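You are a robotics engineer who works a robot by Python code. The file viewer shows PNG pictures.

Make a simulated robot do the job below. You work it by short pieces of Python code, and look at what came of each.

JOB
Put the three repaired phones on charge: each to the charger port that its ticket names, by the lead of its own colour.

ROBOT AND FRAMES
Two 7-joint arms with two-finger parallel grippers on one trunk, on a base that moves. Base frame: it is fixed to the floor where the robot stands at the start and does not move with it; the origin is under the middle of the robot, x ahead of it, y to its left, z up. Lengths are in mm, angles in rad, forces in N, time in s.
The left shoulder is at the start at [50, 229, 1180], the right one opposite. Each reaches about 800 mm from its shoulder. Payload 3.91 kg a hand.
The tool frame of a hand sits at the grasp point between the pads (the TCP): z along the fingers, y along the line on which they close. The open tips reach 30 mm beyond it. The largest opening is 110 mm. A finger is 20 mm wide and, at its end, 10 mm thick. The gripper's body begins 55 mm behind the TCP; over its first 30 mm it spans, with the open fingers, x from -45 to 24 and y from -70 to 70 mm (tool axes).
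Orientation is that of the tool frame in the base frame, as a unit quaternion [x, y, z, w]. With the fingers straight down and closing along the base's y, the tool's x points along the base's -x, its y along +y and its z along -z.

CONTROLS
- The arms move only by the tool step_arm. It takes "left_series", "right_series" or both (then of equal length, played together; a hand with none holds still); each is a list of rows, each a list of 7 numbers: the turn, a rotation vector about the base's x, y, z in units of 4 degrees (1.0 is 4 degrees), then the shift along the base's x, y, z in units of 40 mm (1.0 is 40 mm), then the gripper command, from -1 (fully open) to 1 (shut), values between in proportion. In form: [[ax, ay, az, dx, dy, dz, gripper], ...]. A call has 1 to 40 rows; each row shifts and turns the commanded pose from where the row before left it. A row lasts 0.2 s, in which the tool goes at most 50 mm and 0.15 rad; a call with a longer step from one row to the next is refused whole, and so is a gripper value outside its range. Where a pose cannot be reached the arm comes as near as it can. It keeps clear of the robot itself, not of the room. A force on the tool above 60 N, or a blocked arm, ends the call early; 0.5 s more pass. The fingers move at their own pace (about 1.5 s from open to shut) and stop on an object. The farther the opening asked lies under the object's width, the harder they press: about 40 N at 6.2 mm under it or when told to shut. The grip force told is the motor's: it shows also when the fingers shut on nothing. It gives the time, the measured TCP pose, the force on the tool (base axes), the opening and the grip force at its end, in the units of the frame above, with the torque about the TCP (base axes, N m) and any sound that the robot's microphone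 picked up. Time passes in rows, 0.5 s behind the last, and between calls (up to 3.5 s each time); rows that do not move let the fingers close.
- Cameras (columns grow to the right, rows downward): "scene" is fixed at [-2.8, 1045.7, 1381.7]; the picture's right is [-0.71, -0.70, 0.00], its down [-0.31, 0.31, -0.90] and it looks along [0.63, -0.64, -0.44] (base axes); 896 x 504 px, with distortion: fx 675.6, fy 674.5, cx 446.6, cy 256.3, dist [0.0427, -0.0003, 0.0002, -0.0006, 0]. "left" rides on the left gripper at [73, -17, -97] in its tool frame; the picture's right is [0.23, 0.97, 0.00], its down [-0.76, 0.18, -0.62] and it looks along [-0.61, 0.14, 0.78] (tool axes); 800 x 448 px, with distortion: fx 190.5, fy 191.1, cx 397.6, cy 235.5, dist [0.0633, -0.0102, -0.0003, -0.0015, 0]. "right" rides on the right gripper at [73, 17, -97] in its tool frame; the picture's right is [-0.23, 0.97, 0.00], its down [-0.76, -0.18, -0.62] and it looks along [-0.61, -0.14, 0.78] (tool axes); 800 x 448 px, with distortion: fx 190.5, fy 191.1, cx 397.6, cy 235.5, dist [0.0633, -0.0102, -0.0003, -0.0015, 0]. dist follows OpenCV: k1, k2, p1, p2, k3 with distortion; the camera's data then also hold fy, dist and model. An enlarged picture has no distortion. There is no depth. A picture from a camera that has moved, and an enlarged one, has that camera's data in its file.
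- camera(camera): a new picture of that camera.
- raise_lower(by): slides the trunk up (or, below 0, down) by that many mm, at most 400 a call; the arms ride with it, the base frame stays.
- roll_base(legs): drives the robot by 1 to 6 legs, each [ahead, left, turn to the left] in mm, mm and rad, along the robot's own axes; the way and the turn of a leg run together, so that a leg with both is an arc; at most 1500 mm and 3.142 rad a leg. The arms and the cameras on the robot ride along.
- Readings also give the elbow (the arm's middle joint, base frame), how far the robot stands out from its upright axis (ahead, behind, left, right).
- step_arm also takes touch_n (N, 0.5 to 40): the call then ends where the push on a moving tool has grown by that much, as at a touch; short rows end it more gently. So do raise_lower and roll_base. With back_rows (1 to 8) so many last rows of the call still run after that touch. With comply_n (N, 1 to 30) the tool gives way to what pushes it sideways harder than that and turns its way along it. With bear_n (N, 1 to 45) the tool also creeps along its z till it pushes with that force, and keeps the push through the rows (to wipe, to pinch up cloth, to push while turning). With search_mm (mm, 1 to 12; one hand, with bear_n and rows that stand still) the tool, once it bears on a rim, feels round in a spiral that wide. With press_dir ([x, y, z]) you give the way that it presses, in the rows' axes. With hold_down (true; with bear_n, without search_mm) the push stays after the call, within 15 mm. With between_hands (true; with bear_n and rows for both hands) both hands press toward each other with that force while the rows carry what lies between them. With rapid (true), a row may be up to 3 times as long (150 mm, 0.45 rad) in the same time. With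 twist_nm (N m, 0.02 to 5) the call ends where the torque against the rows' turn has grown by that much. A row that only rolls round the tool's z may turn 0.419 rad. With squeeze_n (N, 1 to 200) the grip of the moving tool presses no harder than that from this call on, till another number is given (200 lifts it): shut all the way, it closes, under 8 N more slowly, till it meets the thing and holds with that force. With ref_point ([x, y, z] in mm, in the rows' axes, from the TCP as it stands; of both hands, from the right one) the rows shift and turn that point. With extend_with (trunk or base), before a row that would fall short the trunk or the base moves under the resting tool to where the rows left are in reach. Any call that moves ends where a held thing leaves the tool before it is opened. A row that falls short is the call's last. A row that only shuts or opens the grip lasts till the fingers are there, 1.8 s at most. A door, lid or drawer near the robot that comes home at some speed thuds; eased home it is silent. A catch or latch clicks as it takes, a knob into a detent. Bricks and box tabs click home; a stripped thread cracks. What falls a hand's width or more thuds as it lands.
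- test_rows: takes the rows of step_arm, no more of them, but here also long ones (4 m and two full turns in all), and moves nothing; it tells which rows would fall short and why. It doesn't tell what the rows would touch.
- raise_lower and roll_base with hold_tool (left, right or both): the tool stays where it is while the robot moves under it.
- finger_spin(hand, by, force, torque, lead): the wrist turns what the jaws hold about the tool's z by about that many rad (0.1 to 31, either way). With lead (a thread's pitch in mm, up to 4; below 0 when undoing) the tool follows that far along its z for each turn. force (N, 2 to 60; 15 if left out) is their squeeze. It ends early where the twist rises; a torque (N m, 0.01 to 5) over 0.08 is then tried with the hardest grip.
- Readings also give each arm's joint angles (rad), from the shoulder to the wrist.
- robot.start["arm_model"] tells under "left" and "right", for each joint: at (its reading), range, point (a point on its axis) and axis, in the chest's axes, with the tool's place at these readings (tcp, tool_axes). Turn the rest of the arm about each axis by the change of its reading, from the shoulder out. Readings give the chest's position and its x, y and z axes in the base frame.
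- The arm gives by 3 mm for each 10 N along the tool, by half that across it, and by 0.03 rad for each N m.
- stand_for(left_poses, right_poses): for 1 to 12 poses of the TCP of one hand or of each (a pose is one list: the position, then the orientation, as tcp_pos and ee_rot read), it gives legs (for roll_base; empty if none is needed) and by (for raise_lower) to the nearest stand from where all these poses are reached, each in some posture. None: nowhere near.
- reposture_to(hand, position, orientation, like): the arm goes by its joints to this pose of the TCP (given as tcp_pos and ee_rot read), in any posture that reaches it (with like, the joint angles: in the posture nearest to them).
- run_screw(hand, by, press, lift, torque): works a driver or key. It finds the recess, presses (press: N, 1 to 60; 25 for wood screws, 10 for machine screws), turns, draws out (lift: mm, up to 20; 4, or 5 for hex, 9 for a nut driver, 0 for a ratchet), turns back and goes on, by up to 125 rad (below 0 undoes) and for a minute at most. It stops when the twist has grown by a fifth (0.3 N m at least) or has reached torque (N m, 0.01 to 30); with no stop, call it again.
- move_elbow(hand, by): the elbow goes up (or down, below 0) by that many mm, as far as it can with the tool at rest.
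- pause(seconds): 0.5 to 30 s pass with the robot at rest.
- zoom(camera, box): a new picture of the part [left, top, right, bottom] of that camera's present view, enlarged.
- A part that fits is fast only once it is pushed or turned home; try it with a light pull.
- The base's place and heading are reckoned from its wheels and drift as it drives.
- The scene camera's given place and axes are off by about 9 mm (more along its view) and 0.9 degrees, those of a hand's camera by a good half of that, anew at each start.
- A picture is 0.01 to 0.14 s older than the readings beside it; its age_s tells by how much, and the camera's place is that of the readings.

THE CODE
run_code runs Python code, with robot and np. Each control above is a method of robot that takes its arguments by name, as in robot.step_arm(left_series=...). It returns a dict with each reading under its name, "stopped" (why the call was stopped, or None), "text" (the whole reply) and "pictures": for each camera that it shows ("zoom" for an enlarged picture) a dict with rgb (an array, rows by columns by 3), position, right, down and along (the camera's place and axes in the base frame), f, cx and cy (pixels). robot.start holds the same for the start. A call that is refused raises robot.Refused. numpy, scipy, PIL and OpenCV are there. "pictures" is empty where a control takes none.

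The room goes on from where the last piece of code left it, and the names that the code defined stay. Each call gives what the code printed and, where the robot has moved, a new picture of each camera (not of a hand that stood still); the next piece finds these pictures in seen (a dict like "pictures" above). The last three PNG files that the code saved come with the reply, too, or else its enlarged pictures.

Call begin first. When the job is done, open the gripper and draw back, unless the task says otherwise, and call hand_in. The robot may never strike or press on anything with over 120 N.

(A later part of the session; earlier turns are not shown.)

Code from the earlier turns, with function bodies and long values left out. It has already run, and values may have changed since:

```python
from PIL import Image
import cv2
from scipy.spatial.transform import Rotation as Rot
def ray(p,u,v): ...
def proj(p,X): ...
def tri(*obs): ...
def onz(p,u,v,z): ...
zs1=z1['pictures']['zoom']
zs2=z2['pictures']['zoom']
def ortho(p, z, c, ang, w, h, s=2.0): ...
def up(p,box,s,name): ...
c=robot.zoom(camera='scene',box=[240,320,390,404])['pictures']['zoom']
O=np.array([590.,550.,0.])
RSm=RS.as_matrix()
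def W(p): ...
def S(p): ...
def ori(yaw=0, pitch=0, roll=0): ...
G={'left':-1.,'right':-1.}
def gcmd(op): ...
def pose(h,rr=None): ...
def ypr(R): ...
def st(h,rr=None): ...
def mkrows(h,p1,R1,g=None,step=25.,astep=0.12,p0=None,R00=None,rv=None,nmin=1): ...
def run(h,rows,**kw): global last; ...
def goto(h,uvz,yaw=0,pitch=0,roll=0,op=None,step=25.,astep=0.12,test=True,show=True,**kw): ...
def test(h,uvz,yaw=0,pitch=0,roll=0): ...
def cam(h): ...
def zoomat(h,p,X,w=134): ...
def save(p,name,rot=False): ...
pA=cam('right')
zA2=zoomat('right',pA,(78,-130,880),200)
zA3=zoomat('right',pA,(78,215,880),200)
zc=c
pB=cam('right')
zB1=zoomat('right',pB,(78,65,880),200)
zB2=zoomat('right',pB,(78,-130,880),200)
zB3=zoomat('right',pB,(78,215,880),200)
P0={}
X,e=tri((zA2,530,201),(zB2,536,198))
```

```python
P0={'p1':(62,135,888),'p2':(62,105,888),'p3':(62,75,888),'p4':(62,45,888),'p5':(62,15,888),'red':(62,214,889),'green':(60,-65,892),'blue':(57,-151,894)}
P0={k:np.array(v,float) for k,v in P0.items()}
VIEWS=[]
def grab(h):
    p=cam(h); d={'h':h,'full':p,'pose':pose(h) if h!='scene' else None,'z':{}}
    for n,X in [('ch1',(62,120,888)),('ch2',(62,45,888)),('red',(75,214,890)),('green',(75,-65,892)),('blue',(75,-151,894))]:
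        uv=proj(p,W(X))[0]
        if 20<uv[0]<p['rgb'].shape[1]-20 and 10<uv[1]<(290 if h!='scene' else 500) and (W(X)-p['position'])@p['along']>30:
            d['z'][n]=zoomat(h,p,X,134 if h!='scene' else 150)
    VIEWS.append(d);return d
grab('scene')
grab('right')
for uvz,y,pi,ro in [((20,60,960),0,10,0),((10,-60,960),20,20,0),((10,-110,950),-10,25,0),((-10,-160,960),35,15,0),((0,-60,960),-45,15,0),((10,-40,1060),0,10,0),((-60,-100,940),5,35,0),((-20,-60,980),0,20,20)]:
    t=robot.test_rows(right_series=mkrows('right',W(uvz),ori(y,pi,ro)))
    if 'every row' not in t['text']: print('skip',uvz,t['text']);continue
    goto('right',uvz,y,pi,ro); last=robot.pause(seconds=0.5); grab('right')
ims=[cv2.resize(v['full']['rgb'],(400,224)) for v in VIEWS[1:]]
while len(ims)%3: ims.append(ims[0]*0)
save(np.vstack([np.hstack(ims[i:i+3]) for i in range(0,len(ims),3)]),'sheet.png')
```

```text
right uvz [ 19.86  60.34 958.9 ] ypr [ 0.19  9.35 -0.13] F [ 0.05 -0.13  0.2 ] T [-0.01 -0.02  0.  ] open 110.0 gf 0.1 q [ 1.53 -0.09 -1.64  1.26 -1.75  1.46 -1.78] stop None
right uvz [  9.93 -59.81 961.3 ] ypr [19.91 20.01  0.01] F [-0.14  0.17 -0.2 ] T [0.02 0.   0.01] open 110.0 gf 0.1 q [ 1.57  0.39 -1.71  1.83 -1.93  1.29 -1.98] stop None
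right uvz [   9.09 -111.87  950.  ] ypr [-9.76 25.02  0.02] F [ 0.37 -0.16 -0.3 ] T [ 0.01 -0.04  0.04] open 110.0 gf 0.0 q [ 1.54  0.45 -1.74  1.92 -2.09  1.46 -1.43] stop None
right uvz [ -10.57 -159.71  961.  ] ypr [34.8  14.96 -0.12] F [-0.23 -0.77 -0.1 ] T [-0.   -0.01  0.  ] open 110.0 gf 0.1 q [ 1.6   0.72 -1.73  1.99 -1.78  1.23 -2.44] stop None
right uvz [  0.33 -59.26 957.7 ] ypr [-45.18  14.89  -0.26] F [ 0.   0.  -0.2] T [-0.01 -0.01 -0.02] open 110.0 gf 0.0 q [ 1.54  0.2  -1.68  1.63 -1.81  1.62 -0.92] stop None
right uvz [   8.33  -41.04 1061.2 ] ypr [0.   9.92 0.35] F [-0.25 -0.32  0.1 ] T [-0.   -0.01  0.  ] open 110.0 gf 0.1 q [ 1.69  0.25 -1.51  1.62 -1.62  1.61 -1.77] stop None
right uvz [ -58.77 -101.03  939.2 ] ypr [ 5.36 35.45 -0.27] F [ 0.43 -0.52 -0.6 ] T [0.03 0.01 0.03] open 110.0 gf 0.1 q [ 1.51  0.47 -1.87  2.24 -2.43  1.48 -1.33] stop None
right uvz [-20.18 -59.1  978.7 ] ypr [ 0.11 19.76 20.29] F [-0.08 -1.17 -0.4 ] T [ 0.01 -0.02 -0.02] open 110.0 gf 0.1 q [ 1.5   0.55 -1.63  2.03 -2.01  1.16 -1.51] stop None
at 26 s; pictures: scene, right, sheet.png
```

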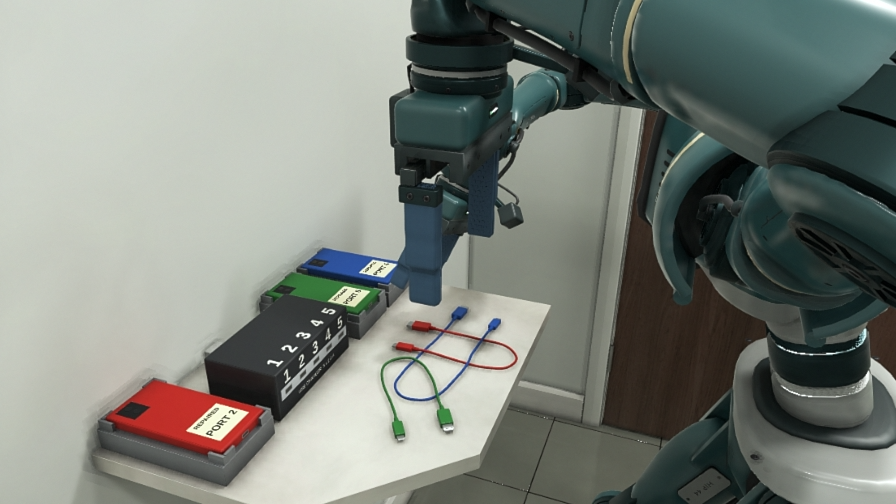

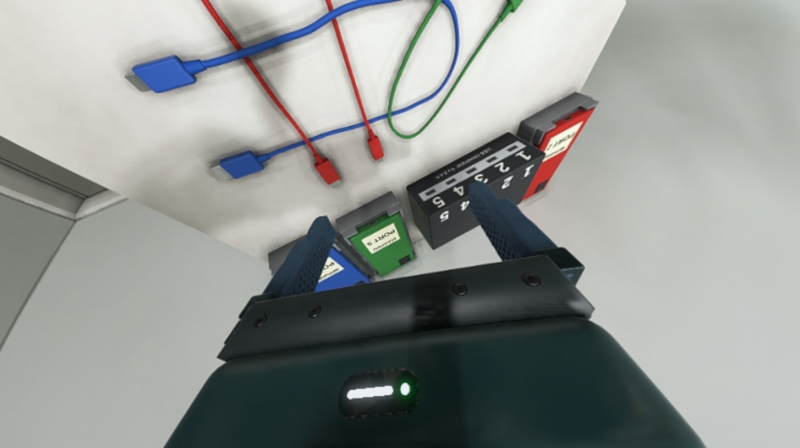

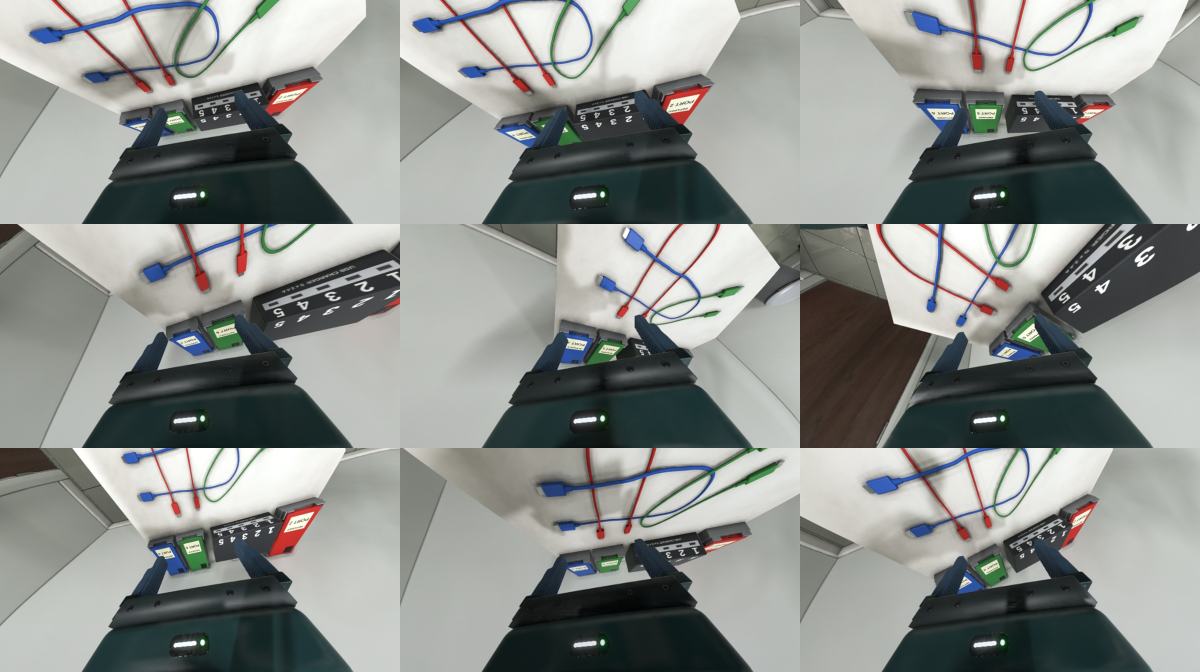

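```python
goto('right',(-100,-330,1080))
for uvz,y,pi,ro in [((-30,150,1060),0,10,0),((0,180,960),0,20,0),((10,140,960),25,15,0),((15,70,960),-10,15,0),((0,20,960),45,15,0),((0,-50,960),0,25,0),((-50,40,945),5,35,0),((-20,60,980),0,20,-20),((-10,120,960),-25,20,0)]:
    t=robot.test_rows(left_series=mkrows('left',W(uvz),ori(y,pi,ro)))
    if 'every row' not in t['text']: print('skip',uvz,t['text']);continue
    goto('left',uvz,y,pi,ro); last=robot.pause(seconds=0.5); grab('left')
ims=[cv2.resize(v['full']['rgb'],(400,224)) for v in VIEWS if v['h']=='left']
while len(ims)%3: ims.append(ims[0]*0)
save(np.vstack([np.hstack(ims[i:i+3]) for i in range(0,len(ims),3)]),'sheet.png')
```

```text
right uvz [ -98.22 -331.73 1082.  ] ypr [ 0.13  0.34 -0.07] F [ 0.22  0.01 -0.2 ] T [0.   0.05 0.03] open 110.0 gf 0.1 q [ 1.83  1.24 -1.54  2.17 -1.35  1.75 -2.19] stop None
left uvz [ -29.44  150.48 1059.2 ] ypr [-0.01  9.76  0.15] F [ 0.46 -0.2  -0.5 ] T [0.01 0.02 0.  ] open 110.1 gf 0.1 q [-0.73  2.44  0.76  2.06 -1.25  1.07 -2.08] stop None
left uvz [  1.5 179.4 959.7] ypr [-0.09 20.24 -0.05] F [0.36 0.06 0.5 ] T [ 0.03  0.01 -0.03] open 110.1 gf 0.2 q [-0.93  2.42  0.59  2.09 -1.78  0.78 -1.8 ] stop None
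left uvz [  8.58 140.23 961.  ] ypr [25.33 14.71 -0.18] F [-1.08  0.04 -0.4 ] T [-0.   -0.01  0.02] open 110.1 gf 0.0 q [-1.07  2.57  0.79  1.95 -1.61  1.01 -1.41] stop None
skip (15, 70, 960) left hand would fall short: row 4, 5, 6 (row 4: joint 1, 2 at its end (1 is at the shoulder); short by 12.0 mm and 0.087 rad; another posture of the arm reaches the last pose; with extend_with the robot looks for a place from which the rows are in reach)
skip (0, 20, 960) left hand would fall short: row 1, 2, 3, 4, 5 (row 1: joint 1, 2 at its end (1 is at the shoulder); short by 7.0 mm and 0.017 rad; another posture of the arm reaches the last pose; with extend_with the robot looks for a place from which the rows are in reach)
skip (0, -50, 960) left hand would fall short: row 2, 3, 4, 5, 6, 7, 8 (row 2: joint 1, 2 at its end (1 is at the shoulder); short by 23.0 mm and 0.052 rad; another posture of the arm reaches the last pose; with extend_with the robot looks for a place from which the rows are in reach)
skip (-50, 40, 945) left hand would fall short: row 2, 3, 4, 5 (row 2: joint 1, 2 at its end (1 is at the shoulder); short by 11.0 mm and 0.035 rad; another posture of the arm reaches the last pose; with extend_with the robot looks for a place from which the rows are in reach)
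left uvz [-20.33  61.05 978.  ] ypr [  0.06  20.09 -20.19] F [ 0.24 -0.44  0.7 ] T [-0.03  0.03 -0.03] open 110.1 gf 0.0 q [-1.08  2.44  0.89  2.15 -1.81  0.69 -1.55] stop None
left uvz [ -8.94 119.57 961.7 ] ypr [-25.09  20.39   0.43] F [0.12 0.27 0.3 ] T [-0.02  0.01  0.03] open 110.1 gf 0.2 q [-1.    2.45  0.73  2.1  -1.72  0.75 -2.19] stop None
at 39 s; pictures: scene, right, left, sheet.png
```

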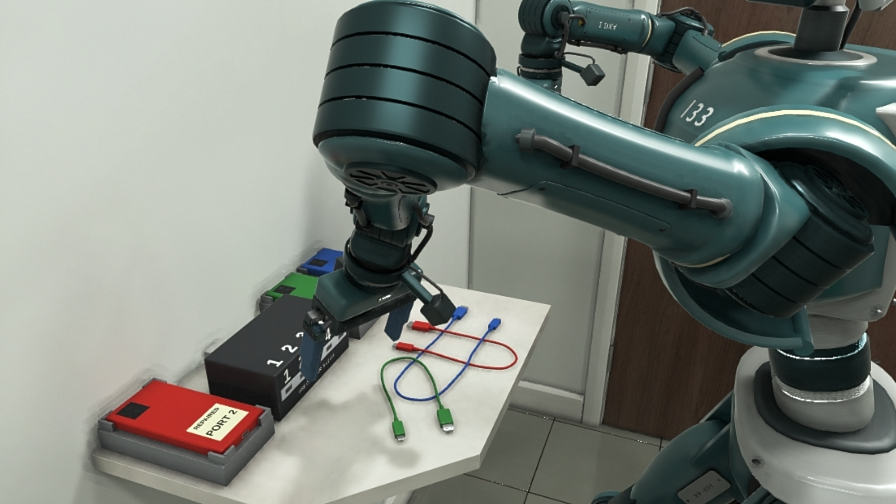

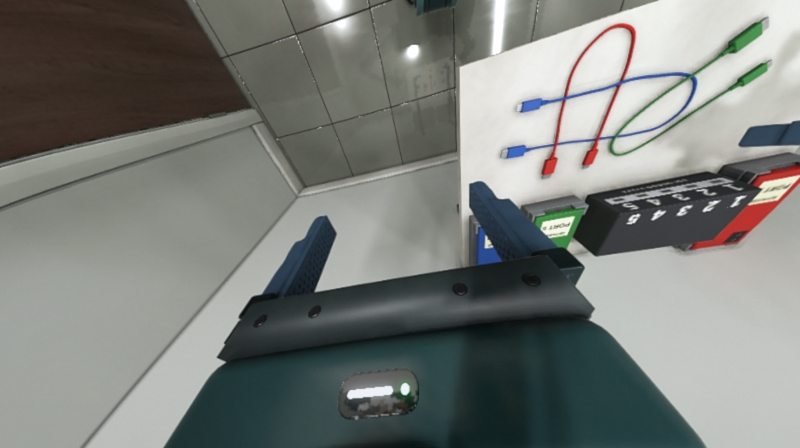

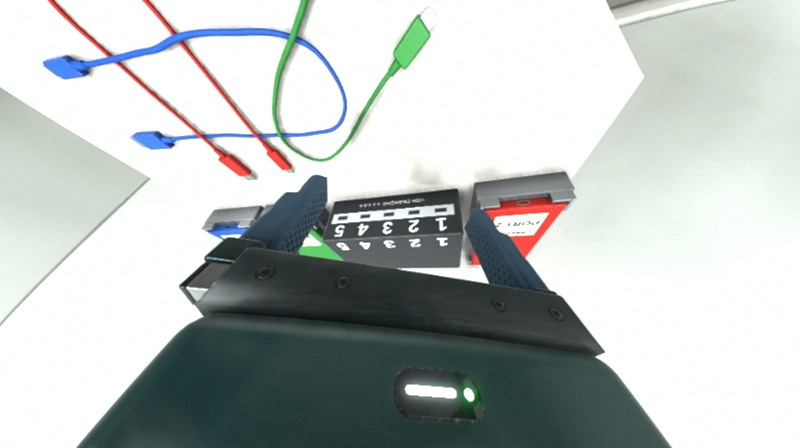

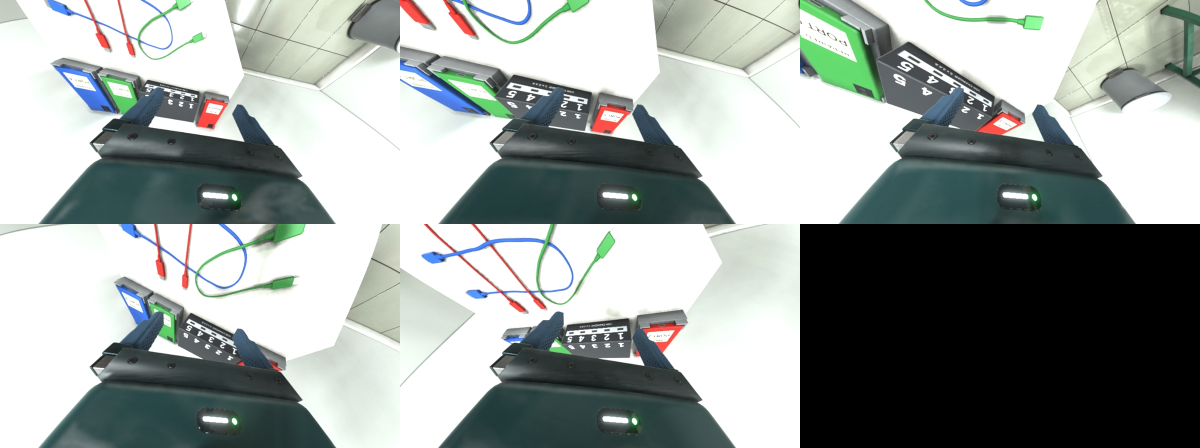

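```python
goto('left',(-90,200,1110))
last=robot.reposture_to(hand='left',position=list(W((-90,200,1110))),orientation=list(ori().as_quat()),like=[1.8,0.8,-1.55,2.1,-1.4,1.7,-2.2])
st('left');print(last['text'])
```

```text
left uvz [ -89.89  199.84 1108.2 ] ypr [-0.1  -0.02 -0.11] F [0.14 0.81 1.  ] T [ 0.    0.01 -0.03] open 110.1 gf 0.1 q [-0.54  2.23  0.77  2.11 -1.03  1.39 -2.25] stop None
left uvz [ -89.46  199.32 1110.4 ] ypr [-0.1   0.16  0.2 ] F [ 0.42 -0.29 -0.1 ] T [0.   0.   0.01] open 110.1 gf 0.0 q [ 2.15  1.06 -1.81  2.11 -1.2   1.66 -2.12] stop None
time_s: 46.4
left_tcp_pos: [427.2, 695.7, 1110.4]
left_ee_rot: [-0.207, 0.978, 0.002, 0.001]
left_contact_force: [0.5, -0.1, -0.1]
left_wrist_torque: [0.0, 0.0, 0.01]
left_opening: 110.1
left_grasp_force: 0.0
left_joint angles: [2.147, 1.063, -1.812, 2.107, -1.203, 1.66, -2.122]
left_elbow: [170.6, 848.8, 1265.6]
right_tcp_pos: [633.0, 207.4, 1080.5]
right_ee_rot: [-0.209, 0.978, -0.001, 0.003]
right_contact_force: [0.2, 0.2, -0.1]
right_wrist_torque: [-0.02, -0.02, -0.03]
right_opening: 110.0
right_grasp_force: 0.1
right_joint angles: [1.829, 1.234, -1.531, 2.169, -1.34, 1.754, -2.182]
right_elbow: [556.7, -76.7, 1211.0]
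trunk travel left (down, up): [-400.0, 103.0]
robot x, y, heading: [194.4, 325.7, 0.418]
stands out: [410.0, 295.0, 555.0, 577.0]
chest position: [195.2, 322.6, 1178.7]
chest axes: [[0.9125, 0.4091, 0.0001], [-0.4091, 0.9125, 0.0002], [0.0, -0.0002, 1.0]]
at 46 s; pictures: scene, left
```

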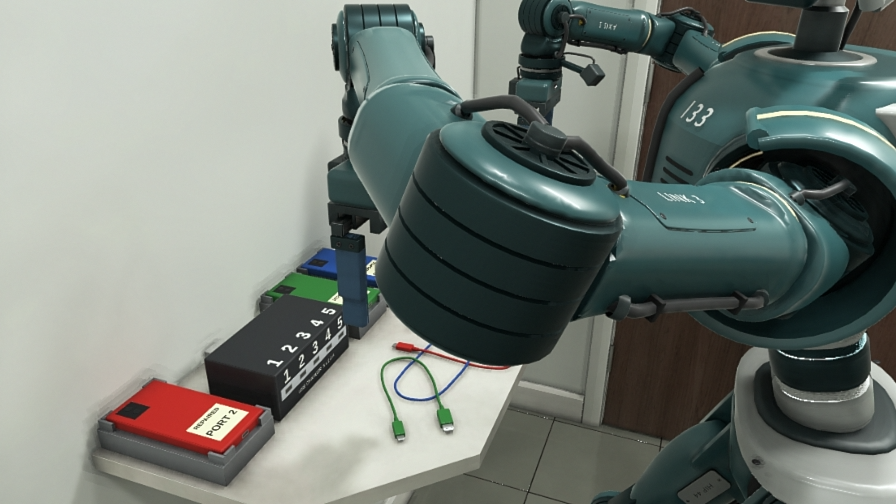

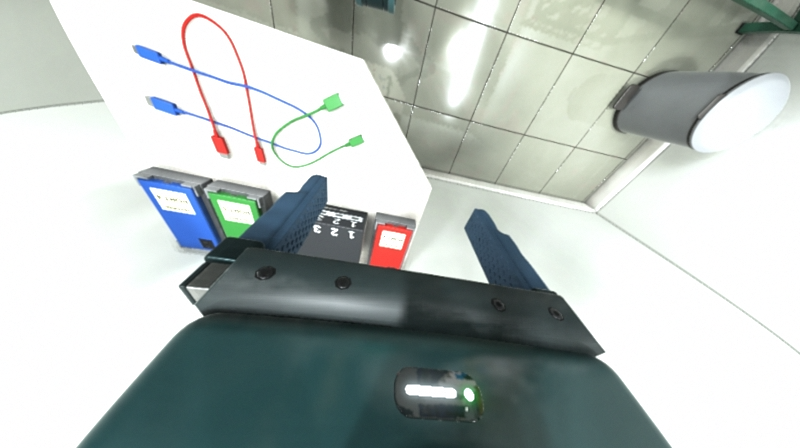

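```python
for uvz,y,pi,ro in [((15,70,960),-10,15,0),((0,20,960),45,15,0),((0,-50,960),0,25,0),((-50,40,945),5,35,0)]:
    t=robot.test_rows(left_series=mkrows('left',W(uvz),ori(y,pi,ro)))
    if 'every row' not in t['text']: print('skip',uvz,t['text']);continue
    goto('left',uvz,y,pi,ro); last=robot.pause(seconds=0.5); grab('left')
goto('left',(-60,120,1050))
def rect(p,c,e1,e2,w,h,s):
    # patch about shelf point c; image right=e1, image down=e2
    U,V=np.meshgrid(np.arange(int(w*s)),np.arange(int(h*s)))
    X=np.array(c,float)+((U[...,None]+.5)/s-w/2)*np.array(e1,float)+((V[...,None]+.5)/s-h/2)*np.array(e2,float)
    X=O+X.reshape(-1,3)@RSm.T
    if p.get('dist') is None:
        Y=X-p['position'];zz=Y@p['along']
        uv=np.stack([p['cx']+p['f']*(Y@p['right'])/zz,p['cy']+p['f']*(Y@p['down'])/zz],1)
    else: uv=proj(p,X)
    uv=uv.reshape(U.shape+(2,)).astype(np.float32)
    return cv2.remap(p['rgb'],uv[...,0],uv[...,1],cv2.INTER_CUBIC)
ZN={'p1':'ch1','p2':'ch1','p3':'ch2','p4':'ch2','p5':'ch2','red':'red','green':'green','blue':'blue'}
def sheet(PP,fix=lambda v,p:p):
    rows=[]
    for i,v in enumerate(VIEWS):
        row=[]
        for n in ZN:
            p=v['z'].get(ZN[n])
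            im=rect(fix(v,p),PP[n],(0,-1,0),(0,0,-1),30,20,4) if p is not None else np.zeros((80,120,3),np.uint8)
            im=im.copy();cv2.drawMarker(im,(60,40),(255,255,0),0,6);im[0]=255;im[:,0]=255
            row.append(im)
        row=np.hstack(row);cv2.putText(row,str(i),(2,14),0,.5,(255,0,255),1);rows.append(row)
    return np.vstack(rows)
save(sheet(P0),'sheet.png')
```

```text
left uvz [ 14.14  70.11 958.6 ] ypr [-9.78 14.68 -0.21] F [-0.03 -0.31  0.1 ] T [ 0.02 -0.04 -0.01] open 110.1 gf 0.2 q [ 1.78  0.61 -1.95  1.91 -1.73  1.16 -1.98] stop None
left uvz [  1.03  20.01 960.4 ] ypr [45.06 15.01  0.13] F [-0.52 -0.43  0.2 ] T [-0.   -0.01  0.02] open 110.1 gf 0.0 q [ 1.76  0.32 -1.91  1.76 -1.65  1.42 -0.93] stop None
left uvz [ -0.39 -49.3  960.3 ] ypr [ 0.16 25.07  0.19] F [ 0.72 -0.1  -0.5 ] T [ 0.01 -0.01 -0.01] open 110.1 gf 0.1 q [ 1.78  0.21 -1.94  1.84 -1.92  1.24 -1.41] stop None
left uvz [-50.92  39.53 945.7 ] ypr [ 4.64 34.95 -0.03] F [0.12 0.27 0.6 ] T [ 0.    0.   -0.01] open 110.1 gf 0.1 q [ 1.82  0.43 -2.1   2.26 -2.26  1.34 -1.06] stop None
left uvz [ -59.73  120.07 1050.  ] ypr [ 0.01  0.09 -0.14] F [-0.59  1.14 -0.1 ] T [ 0.02  0.01 -0.01] open 110.1 gf 0.1 q [ 2.05  0.77 -1.93  2.03 -1.27  1.41 -1.97] stop None
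at 58 s; pictures: scene, left, sheet.png
```

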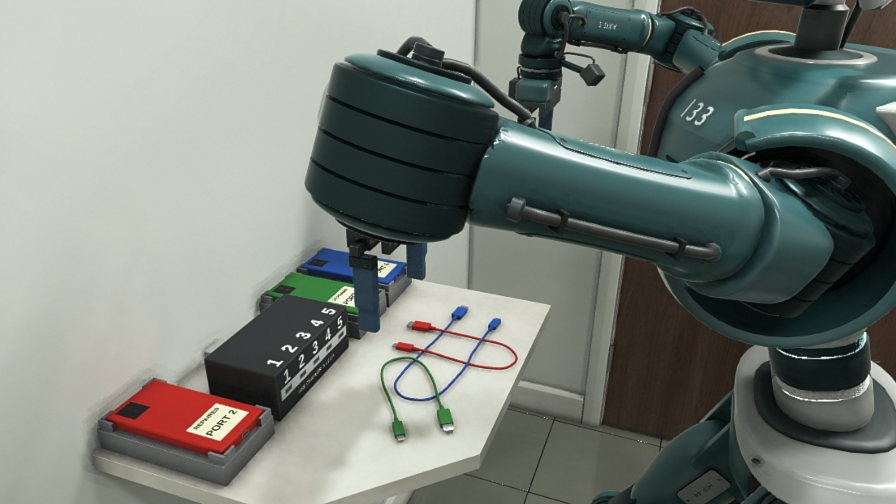

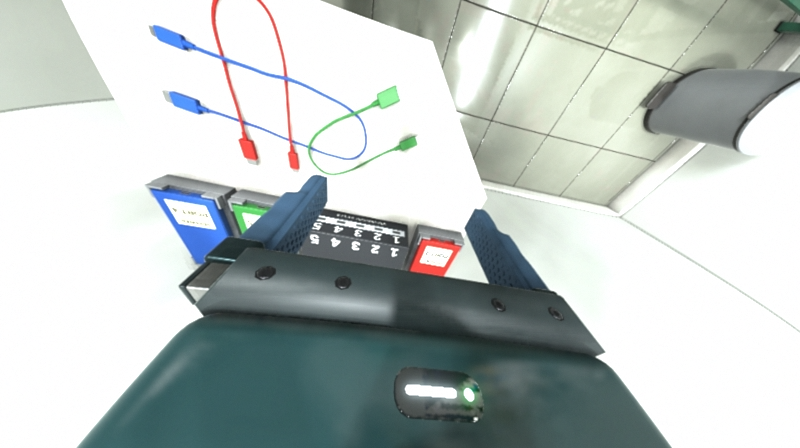

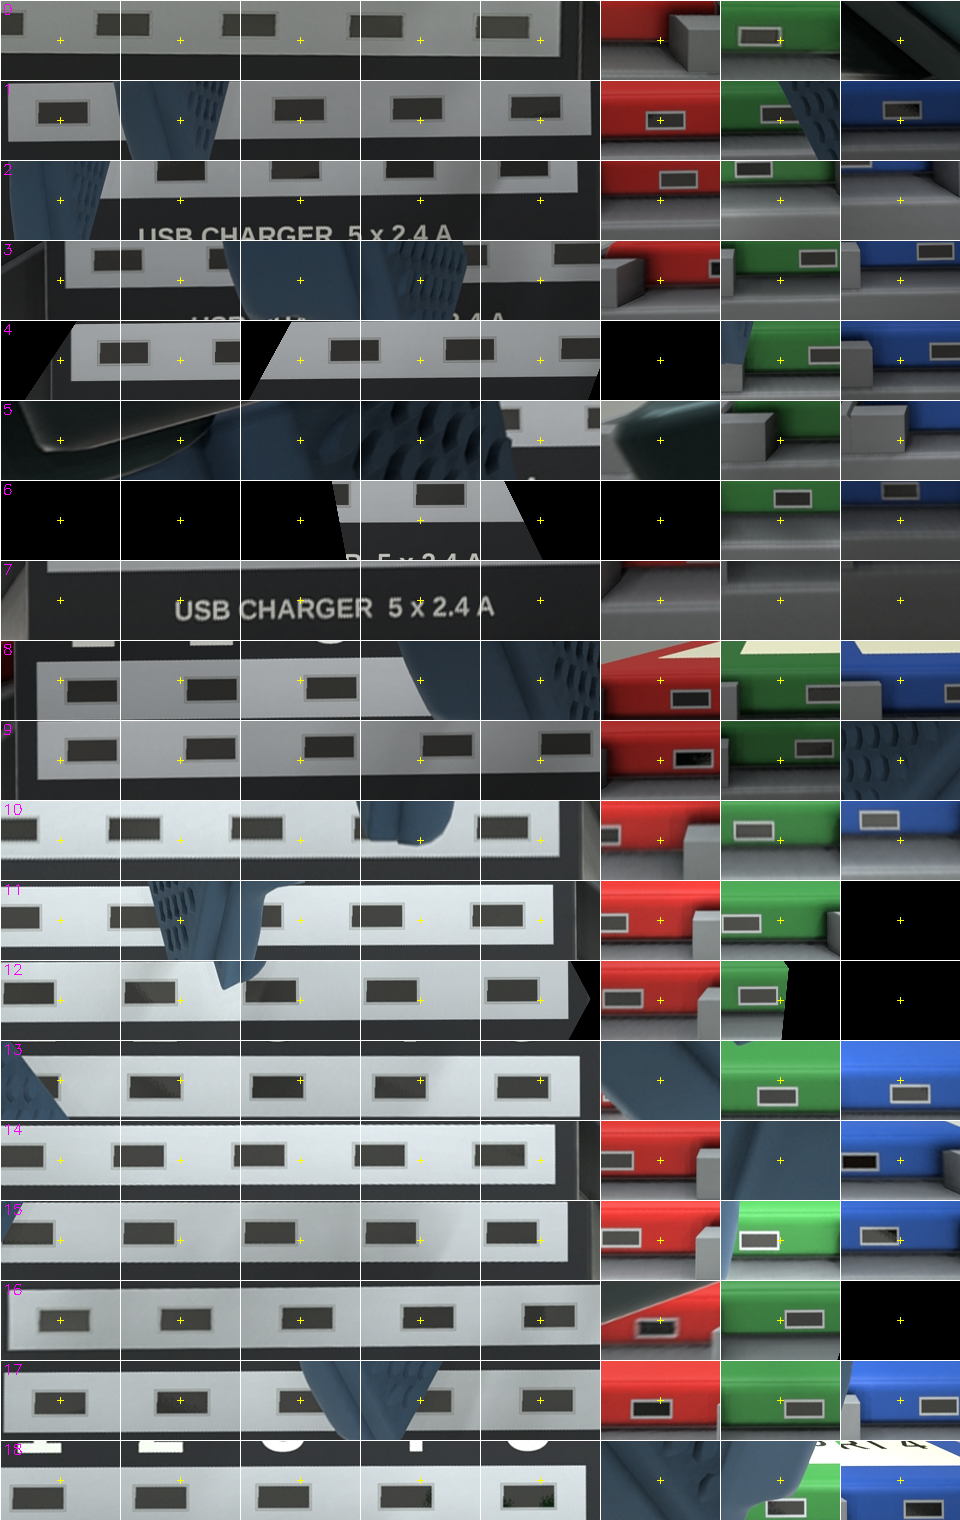

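```python
from scipy.optimize import least_squares
picks={0:dict(p2=(123,24),p3=(249,25),p4=(376,26),p5=(503,27),green=(760,36)),
1:dict(p1=(63,112),p3=(300,109),p4=(418,108),p5=(536,107),red=(665,120),blue=(902,109)),
2:dict(p2=(181,170),red=(678,179),green=(753,169)),
3:dict(p1=(118,260),green=(818,258),blue=(935,251),p5=(578,254)),
4:dict(p1=(124,352),p3=(355,350),p4=(470,349)),
6:dict(green=(793,498),blue=(900,491)),
8:dict(p1=(92,691),p2=(212,689),p3=(331,688),red=(690,699)),
9:dict(p1=(92,750),p2=(211,748),p3=(329,747),p4=(447,745),p5=(566,744),red=(693,759),green=(814,748)),
10:dict(p2=(135,828),p3=(257,828),p5=(503,827),green=(754,831),blue=(879,820)),
11:dict(p4=(377,916),p5=(498,915),green=(742,923)),
12:dict(p1=(29,993),p2=(150,992),p3=(271,991),p4=(392,991),p5=(512,990),red=(623,998),green=(758,996)),
13:dict(p2=(155,1087),p3=(278,1087),p4=(400,1087),p5=(523,1087),green=(777,1096),blue=(910,1093)),
14:dict(p2=(139,1155),p3=(259,1155),p4=(380,1155),p5=(500,1155)),
15:dict(p2=(149,1233),p3=(270,1232),p4=(391,1232),p5=(512,1232),green=(759,1240),blue=(879,1236)),
16:dict(p1=(64,1320),p2=(186,1319),p3=(307,1318),p4=(428,1317),p5=(549,1316),green=(804,1318)),
17:dict(p1=(60,1403),p2=(182,1402),p5=(547,1401),red=(652,1408),green=(804,1408),blue=(939,1406)),
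18:dict(p1=(38,1498),p2=(161,1497),p3=(283,1497),p4=(406,1496),p5=(529,1496),green=(786,1507),blue=(924,1509))}
names=list(ZN)
def camM(p): return np.array([p['right'],p['down'],p['along']],float).T
def camdir(p,Xs):
    d=(W(Xs)-p['position'])@camM(p); return d/np.linalg.norm(d)
OBS=[]
for i,d in picks.items():
    for n,(x,y) in d.items():
        j=names.index(n)
        X=P0[n]+np.array([0,-(x-j*120-60)/4,-(y-i*80-40)/4])
        OBS.append((i,n,camdir(VIEWS[i]['full'],X)))
CAL={h:np.zeros(6) for h in ['left','right','scene']}
def fix(h,p,cal=None):
    c=(cal or CAL)[h];M=camM(p);q=dict(p)
    M2=M@Rot.from_rotvec(c[:3]).as_matrix()
    q['position']=np.array(p['position'])+M@c[3:];q['right'],q['down'],q['along']=M2.T
    return q
def bundle(OBS,PP,verbose=True):
    ns=sorted({o[1] for o in OBS});hs=['left','right','scene']
    x0=np.r_[np.concatenate([CAL[h] for h in hs]),np.concatenate([PP[n] for n in ns])]
    def res(x,pri=True):
        cal={h:x[6*k:6*k+6] for k,h in enumerate(hs)};out=[]
        cs={i:fix(VIEWS[i]['h'],VIEWS[i]['full'],cal) for i in {o[0] for o in OBS}}
        for i,n,d in OBS:
            k=ns.index(n);q=cs[i]
            Y=(W(x[18+3*k:21+3*k])-q['position'])@camM(q)
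            out.append(Y-d*(Y@d))
        if not pri: return np.array(out)
        pr=[np.r_[cal[h][:3]/(0.015 if h=='scene' else .009),cal[h][3:]/(10 if h=='scene' else 5)]*0.5 for h in hs]
        return np.r_[np.concatenate(out),np.concatenate(pr)]
    s=least_squares(res,x0,loss='soft_l1',f_scale=1.0,x_scale='jac')
    for k,h in enumerate(hs): CAL[h]=s.x[6*k:6*k+6];print(h,np.degrees(CAL[h][:3]),CAL[h][3:])
    out={n:s.x[18+3*k:21+3*k] for k,n in enumerate(ns)}
    rr=res(s.x,False);print('rms',np.sqrt((rr**2).sum(1).mean()))
    if verbose:
        for n in ns: print(n,out[n])
        for i in sorted({o[0] for o in OBS}):
            m=np.array([o[0]==i for o in OBS]);print(i,m.sum(),RSm.T@camM(VIEWS[i]['full'])@rr[m].mean(0),np.round(np.linalg.norm(rr[m],axis=1).max(),2))
    return out
P1=bundle(OBS,P0)
save(sheet(P1,lambda v,p:fix(v['h'],p)),'sheet.png')
```

```text
left [-0.69 -0.43 -0.04] [-1.91 -0.81 -2.6 ]
right [-0.38  0.05  0.6 ] [-0.27 -2.45 -8.04]
scene [ 0.24 -0.04 -0.16] [-1.73  2.69 -6.25]
rms 0.6479944276432789
blue [  71.41 -173.21  883.49]
green [ 70.93 -74.5  883.83]
p1 [ 73.26 143.93 882.03]
p2 [ 71.75 110.82 882.97]
p3 [ 71.76  78.95 882.92]
p4 [ 71.24  46.62 883.38]
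p5 [ 71.36  14.5  883.38]
red [ 72.85 229.   882.14]
0 5 [-0.  0. -0.] 0.25
1 6 [ 0.14 -0.6  -0.02] 0.97
2 3 [0.05 1.08 0.26] 1.53
3 4 [-0.66  0.43 -0.43] 1.1
4 3 [-0.28  0.56  0.33] 0.85
6 2 [-0.2  -0.01 -0.26] 0.65
8 4 [ 0.1  -0.21 -0.2 ] 0.53
9 7 [ 0.24 -0.3   0.1 ] 0.6
10 5 [-0.12 -0.45  0.11] 0.58
11 3 [ 0.17  0.86 -0.73] 1.24
12 7 [-0.16 -0.16 -0.18] 0.86
13 6 [ 0.3  -0.18  0.41] 0.68
14 4 [ 0.    0.77 -0.4 ] 1.03
15 6 [ 0.12 -0.64  0.12] 1.29
16 6 [0.05 0.02 0.02] 0.61
17 6 [-0.17  0.12 -0.09] 0.49
18 7 [0.01 0.34 0.3 ] 0.76
at 58 s; pictures: sheet.png
```

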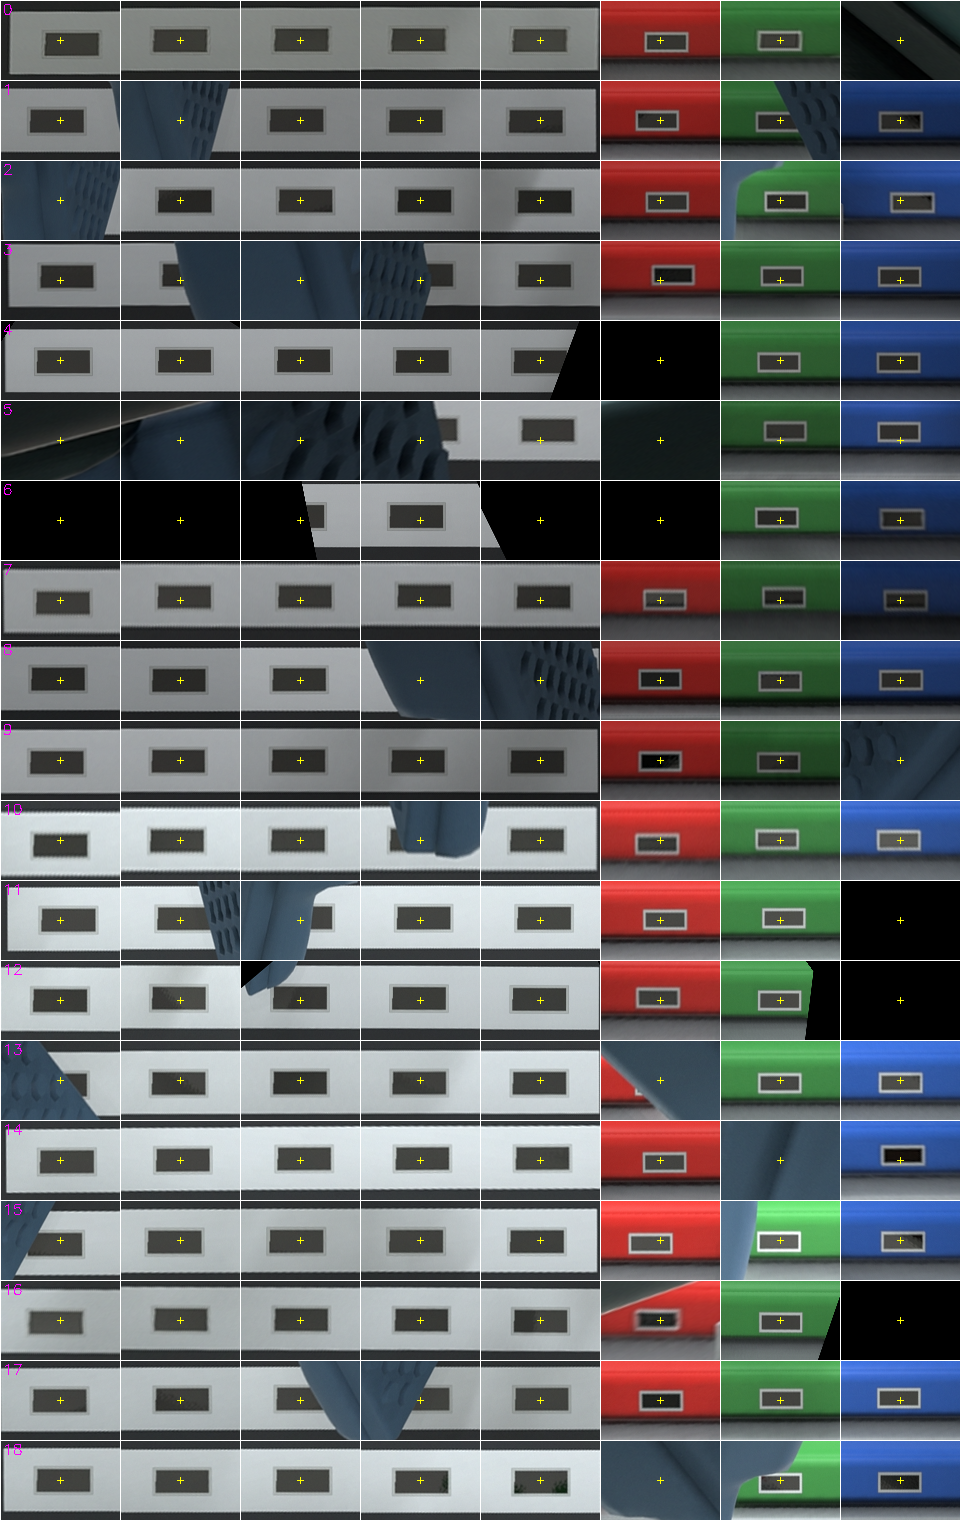

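```python
def tmpl(kind,s=10):
    w,h=(20,11) if kind=='A' else (14,8)
    U,V=np.meshgrid((np.arange(w*s)+.5)/s-w/2,(np.arange(h*s)+.5)/s-h/2)
    if kind=='A':
        t=np.where((abs(U)<6.65)&(abs(V)<2.9),0.,1.)
    else:
        t=np.where((abs(U)<5.45)&(abs(V)<2.6),1.,0.15); t[(abs(U)<4.7)&(abs(V)<1.85)]=0.25
    return cv2.GaussianBlur(t.astype(np.float32),(0,0),2)
def findport(p,X,kind,s=10):
    im=rect(p,X,(0,-1,0),(0,0,-1),32,22,s).astype(np.float32).min(2)
    t=tmpl(kind,s);m=cv2.matchTemplate(im,t,cv2.TM_CCOEFF_NORMED)
    _,sc_,_,(x,y)=cv2.minMaxLoc(m)
    x+=t.shape[1]/2;y+=t.shape[0]/2
    return np.array(X)+np.array([0,-(x/s-16),-(y/s-11)]),sc_
OBS=[]
for i,v in enumerate(VIEWS):
    line=''
    for n in names:
        p=v['z'].get(ZN[n])
        if p is None: continue
        q=fix(v['h'],p);X,s_=findport(q,P1[n],'A' if n[0]=='p' else 'C')
        ok=s_>(0.93 if n[0]=='p' else 0.8)
        if i==6 and n=='p4' and False: ok=False
        line+=f' {n}:{s_:.2f}'+('' if ok else 'x')
        if ok: OBS.append((i,n,camdir(q,X)))
    print(i,line)
P2=bundle(OBS,P1)
# top views from calibrated cameras
tops=[rect(fix(VIEWS[i]['h'],VIEWS[i]['full']),(-50,0,852),(0,-1,0),(-1,0,0),400,260,2) for i in (0,7)]
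save(np.vstack(tops),'top.png')
```

```text
0  p1:0.99 p2:0.99 p3:0.99 p4:0.99 p5:0.99 red:0.97 green:0.96 blue:0.18x
1  p1:0.99 p2:0.32x p3:0.99 p4:0.99 p5:0.99 red:0.98 green:0.83 blue:0.94
2  p1:0.32x p2:0.99 p3:0.99 p4:0.99 p5:0.97 red:0.98 green:0.92 blue:0.95
3  p1:0.99 p2:0.44x p3:0.25x p4:0.46x p5:0.98 red:0.95 green:0.95 blue:0.97
4  p1:0.99 p2:0.99 p3:0.99 p4:0.99 p5:0.49x red:0.00x green:0.97 blue:0.98
5  p1:0.34x p2:0.25x p3:0.28x p4:0.36x p5:0.99 red:0.12x green:0.97 blue:0.97
6  p3:0.34x p4:0.99 p5:0.29x green:0.95 blue:0.96
7  p1:0.99 p2:0.99 p3:0.99 p4:0.99 p5:0.99 red:0.95 green:0.93 blue:0.94
8  p1:0.99 p2:0.99 p3:0.99 p4:0.30x p5:0.17x red:0.97 green:0.97 blue:0.98
9  p1:0.99 p2:0.99 p3:0.99 p4:0.99 p5:0.99 red:0.91 green:0.95 blue:0.19x
10  p1:0.99 p2:0.99 p3:0.99 p4:0.53x p5:0.99 red:0.96 green:0.96 blue:0.94
11  p1:0.99 p2:0.62x p3:0.42x p4:0.99 p5:0.99 red:0.97 green:0.97
12  p1:0.99 p2:0.98 p3:0.85x p4:0.99 p5:0.99 red:0.98 green:0.96
13  p1:0.40x p2:0.99 p3:0.99 p4:0.99 p5:0.99 red:0.24x green:0.97 blue:0.97
14  p1:0.99 p2:0.99 p3:0.99 p4:0.99 p5:0.99 red:0.98 green:0.20x blue:0.87
15  p1:0.64x p2:0.99 p3:0.99 p4:0.99 p5:0.99 red:0.97 green:0.96 blue:0.94
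16  p1:0.99 p2:0.99 p3:0.99 p4:0.99 p5:0.99 red:0.87 green:0.96
17  p1:0.99 p2:0.99 p3:0.59x p4:0.49x p5:0.99 red:0.95 green:0.97 blue:0.98
18  p1:0.99 p2:0.99 p3:0.99 p4:0.99 p5:0.98 red:0.16x green:0.89 blue:0.93
left [-0.61 -0.35 -0.06] [-2.12 -0.16 -2.23]
right [-0.16  0.25  0.55] [-0.48 -1.44 -7.19]
scene [ 0.21 -0.11 -0.2 ] [-1.07  2.19 -6.22]
rms 0.7595716267801753
blue [  71.47 -172.27  884.  ]
green [ 71.53 -74.1  883.7 ]
p1 [ 72.12 143.2  882.84]
p2 [ 72.01 111.2  882.84]
p3 [ 71.79  79.13 883.08]
p4 [ 71.6   46.92 883.39]
p5 [ 71.72  14.83 883.46]
red [ 72.18 228.57 882.71]
0 7 [-0.  0.  0.] 0.21
1 7 [ 0.11 -1.02  0.17] 1.33
2 7 [0.08 0.85 0.07] 1.52
3 5 [-0.7   0.36 -0.28] 1.28
4 6 [-0.12  0.25  0.33] 0.74
5 3 [-0.74 -0.16 -0.91] 1.21
6 3 [-0.34 -0.16 -0.35] 0.91
7 8 [-0.15  0.44 -0.05] 0.79
8 6 [ 0.35 -0.36  0.11] 0.82
9 7 [ 0.34 -0.58 -0.02] 0.88
10 7 [ 0.02 -0.67  0.14] 0.93
11 5 [-0.07  0.81 -0.52] 1.09
12 6 [-0.21 -0.38 -0.31] 1.02
13 6 [ 0.39 -0.16  0.51] 0.75
14 7 [-0.04  0.81 -0.34] 1.1
15 7 [ 0.23 -0.67  0.04] 1.52
16 7 [ 0.12 -0.    0.06] 0.44
17 6 [-0.22  0.31 -0.07] 0.59
18 7 [0.06 0.33 0.36] 0.65
at 58 s; pictures: top.png
```

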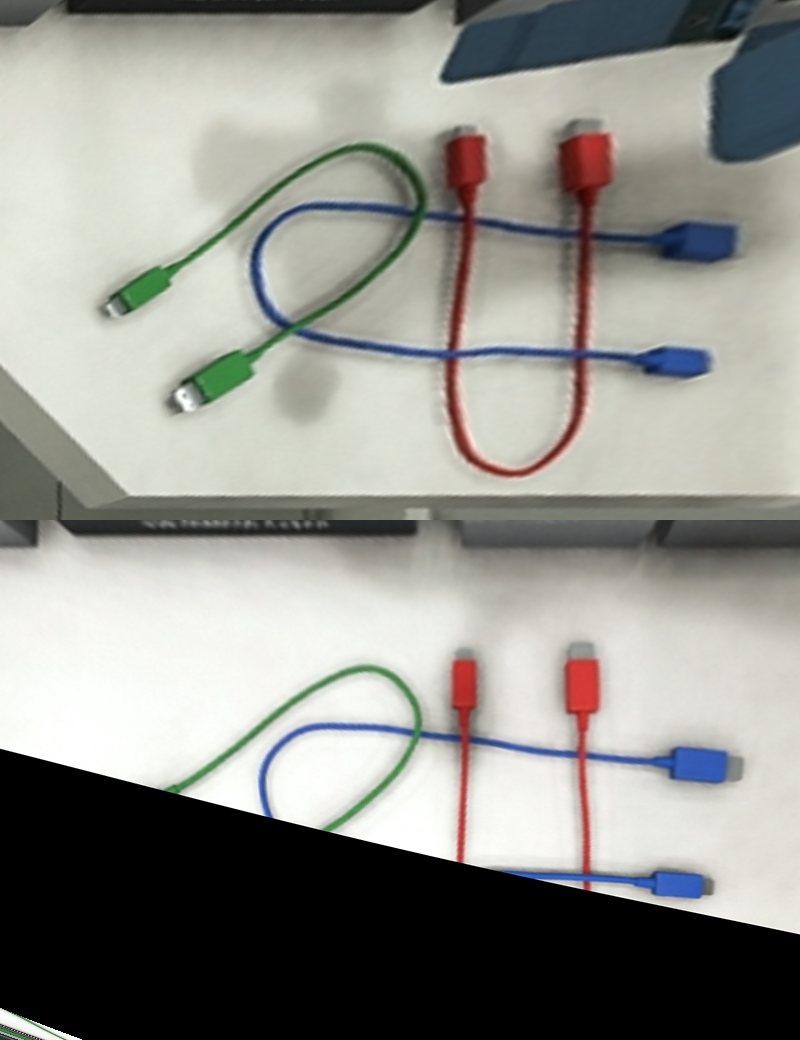

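```python
PORT={n:np.array([71.8,P2[n][1],883.2]) for n in names}
def hold(h,op,n=1,**kw):
    return run(h,[[0,0,0,0,0,0,gcmd(op)]]*n,**kw)
def rel(h,d,n=None,step=10.,op=None,**kw):
    d=RSm@np.array(d,float);n=n or int(max(1,np.ceil(np.linalg.norm(d)/step)))
    g=G[h] if op is None else gcmd(op)
    return run(h,[[0,0,0,*map(float,d/n/40),g]]*n,**kw)
goto('left',(10,170,930),op=20)
hold('left',20)
goto('left',(10,170,895))
rel('left',(0,0,-25),step=1.0,touch_n=2.0);st('left')
last=robot.pause(seconds=0.6);st('left')
p=cam('left');zz=zoomat('left',fix('left',p),(10,170,855),134)
p=cam('scene');zz=zoomat('scene',p,(10,170,865),150)
```

```text
left uvz [  9.03 171.23 927.4 ] ypr [ 0.24  0.11 -0.02] F [-1.07  0.8  -0.3 ] T [-0.02  0.03 -0.02] open 20.4 gf 0.1 q [ 1.79  0.77 -2.06  1.77 -1.48  1.21 -2.2 ] stop None
left uvz [ 10.21 168.73 895.5 ] ypr [-0.21 -0.02  0.47] F [ 0.58 -0.91 -0.1 ] T [-0.04 -0.02  0.04] open 20.4 gf 0.0 q [ 1.72  0.74 -2.08  1.74 -1.53  1.16 -2.19] stop None
STOPPED stopped in row 18 (left hand): the force on the tool changed by as much as was asked; the commanded pose now lies on the row's line, as far along as the tool got
left uvz [  9.54 167.72 880.  ] ypr [-0.23 -0.02  0.47] F [0.08 0.18 1.  ] T [-0.04  0.03 -0.02] open 20.4 gf 0.1 q [ 1.72  0.72 -2.12  1.72 -1.53  1.12 -2.19] stop stopped in row 18 (left hand): the force on the tool changed by as much as was asked; the commanded pose now lies on the row's line, as far along as the tool got
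left uvz [  9.54 167.72 880.  ] ypr [-0.23 -0.02  0.47] F [-0.15 -0.59  0.4 ] T [ 0.03 -0.01  0.  ] open 20.4 gf 0.0 q [ 1.72  0.72 -2.12  1.72 -1.53  1.12 -2.19] stop None
at 65 s; pictures: scene, left, 205_zoom.png, 207_zoom.png
```

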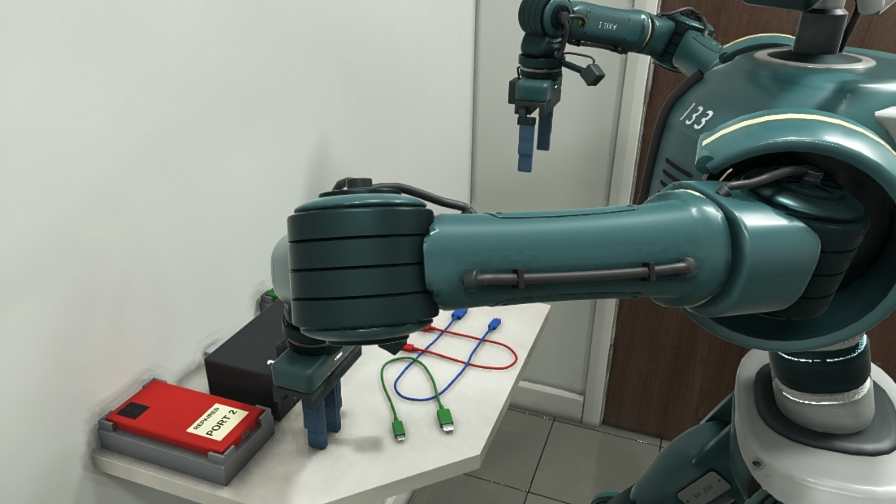

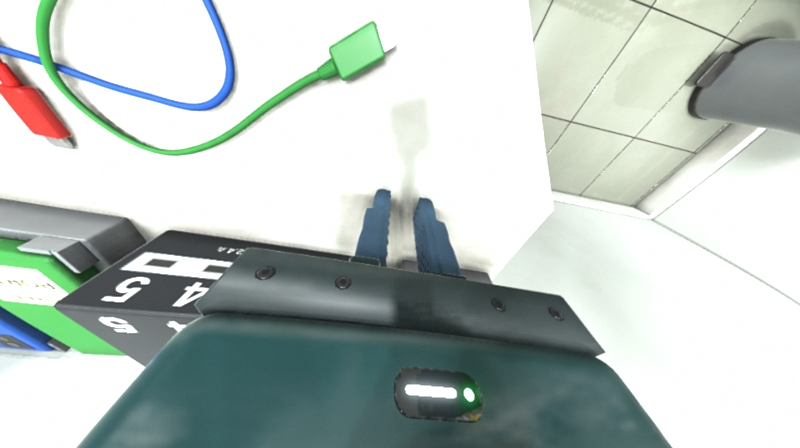

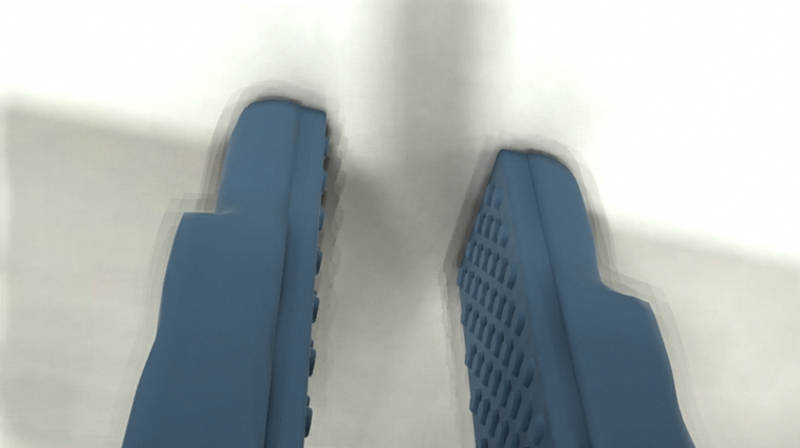

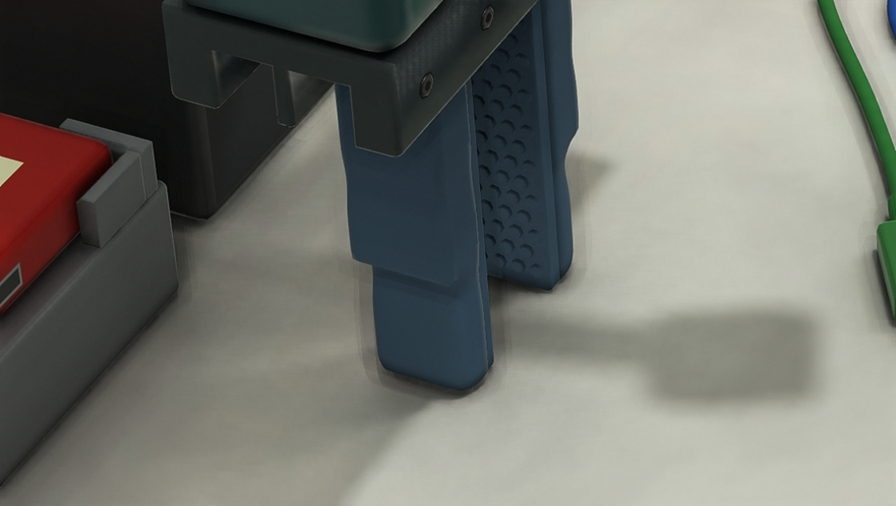

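```python
def toolpt(h,x,rr=None):
    p,R=pose(h,rr);return S(p+R.apply(x))
def mark(p,pts,col=(255,0,255),im=None):
    im=p['rgb'].copy() if im is None else im
    for uv in proj(p,np.array([W(x) for x in pts])):
        cv2.drawMarker(im,(int(round(uv[0])),int(round(uv[1]))),col,0,9)
    return im
def look(h,X,w=134):
    p=fix(h,cam(h));return fix(h,zoomat(h,p,X,w))
def fing(h):
    o=last[h+'_opening']/2
    return [toolpt(h,(a,b*o,z_)) for a in(-10,10) for b in(-1,1) for z_ in (30,)]
q=look('left',toolpt('left',(0,0,25)));save(mark(q,fing('left')),'fl.png');QL=q;PL=pose('left')
q=look('scene',toolpt('left',(0,0,25)),150);save(mark(q,fing('left')),'fs.png')
goto('left',(10,170,960))
goto('right',(15,-160,950),op=20);hold('right',20)
goto('right',(15,-160,892))
rel('right',(0,0,-20),step=1.0,touch_n=2.0);st('right')
q=look('right',toolpt('right',(0,0,25)));save(mark(q,fing('right')),'fr.png');QR=q;PR=pose('right')
goto('right',(0,-200,980))
test('right',(48,111,913))
test('left',(48,228,913))
```

```text
left uvz [ 10.06 170.11 960.1 ] ypr [-0.21 -0.07 -0.34] F [-1.04  0.13  0.2 ] T [0.   0.01 0.01] open 20.4 gf 0.0 q [ 1.85  0.78 -2.03  1.78 -1.42  1.28 -2.22] stop None
right uvz [  14.96 -161.11  951.7 ] ypr [ 0.13  0.09 -0.14] F [ 0.15 -0.4   0.5 ] T [ 0.01 -0.01 -0.03] open 19.6 gf 0.0 q [ 1.56  0.56 -1.68  1.69 -1.59  1.46 -2.01] stop None
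right uvz [  15.47 -160.47  891.8 ] ypr [ 0.13 -0.    0.  ] F [-0.1  -0.72  0.4 ] T [0.02 0.01 0.02] open 19.6 gf 0.1 q [ 1.46  0.54 -1.73  1.65 -1.68  1.36 -2.01] stop None
STOPPED stopped in row 14 (right hand): the force on the tool changed by as much as was asked; the commanded pose now lies on the row's line, as far along as the tool got
right uvz [  15.52 -160.6   879.8 ] ypr [ 0.13  0.11 -0.02] F [0.21 0.23 0.6 ] T [ 0.03 -0.   -0.02] open 19.6 gf 0.0 q [ 1.44  0.54 -1.74  1.64 -1.7   1.35 -2.02] stop stopped in row 14 (right hand): the force on the tool changed by as much as was asked; the commanded pose now lies on the row's line, as far along as the tool got
right uvz [   0.27 -200.99  979.5 ] ypr [-0.35 -0.25 -0.07] F [ 0.39  0.38 -0.1 ] T [0. 0. 0.] open 19.6 gf 0.1 q [ 1.6   0.7  -1.64  1.8  -1.55  1.52 -2.03] stop None
right hand would fall short: row 9 (row 9: the arm would meet the other arm; short by 32.0 mm and 0.0 rad; no clear posture reaches the last pose from here; it does with the base 71.0 mm ahead and 71.0 to the left; it does with the tool turned by [0.244, 0.105, 0.0] rad about the base axes; with extend_with the robot looks for a place from which the rows are in reach)
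every row is in reach
at 75 s; pictures: scene, right, left, fl.png, fs.png, fr.png
```

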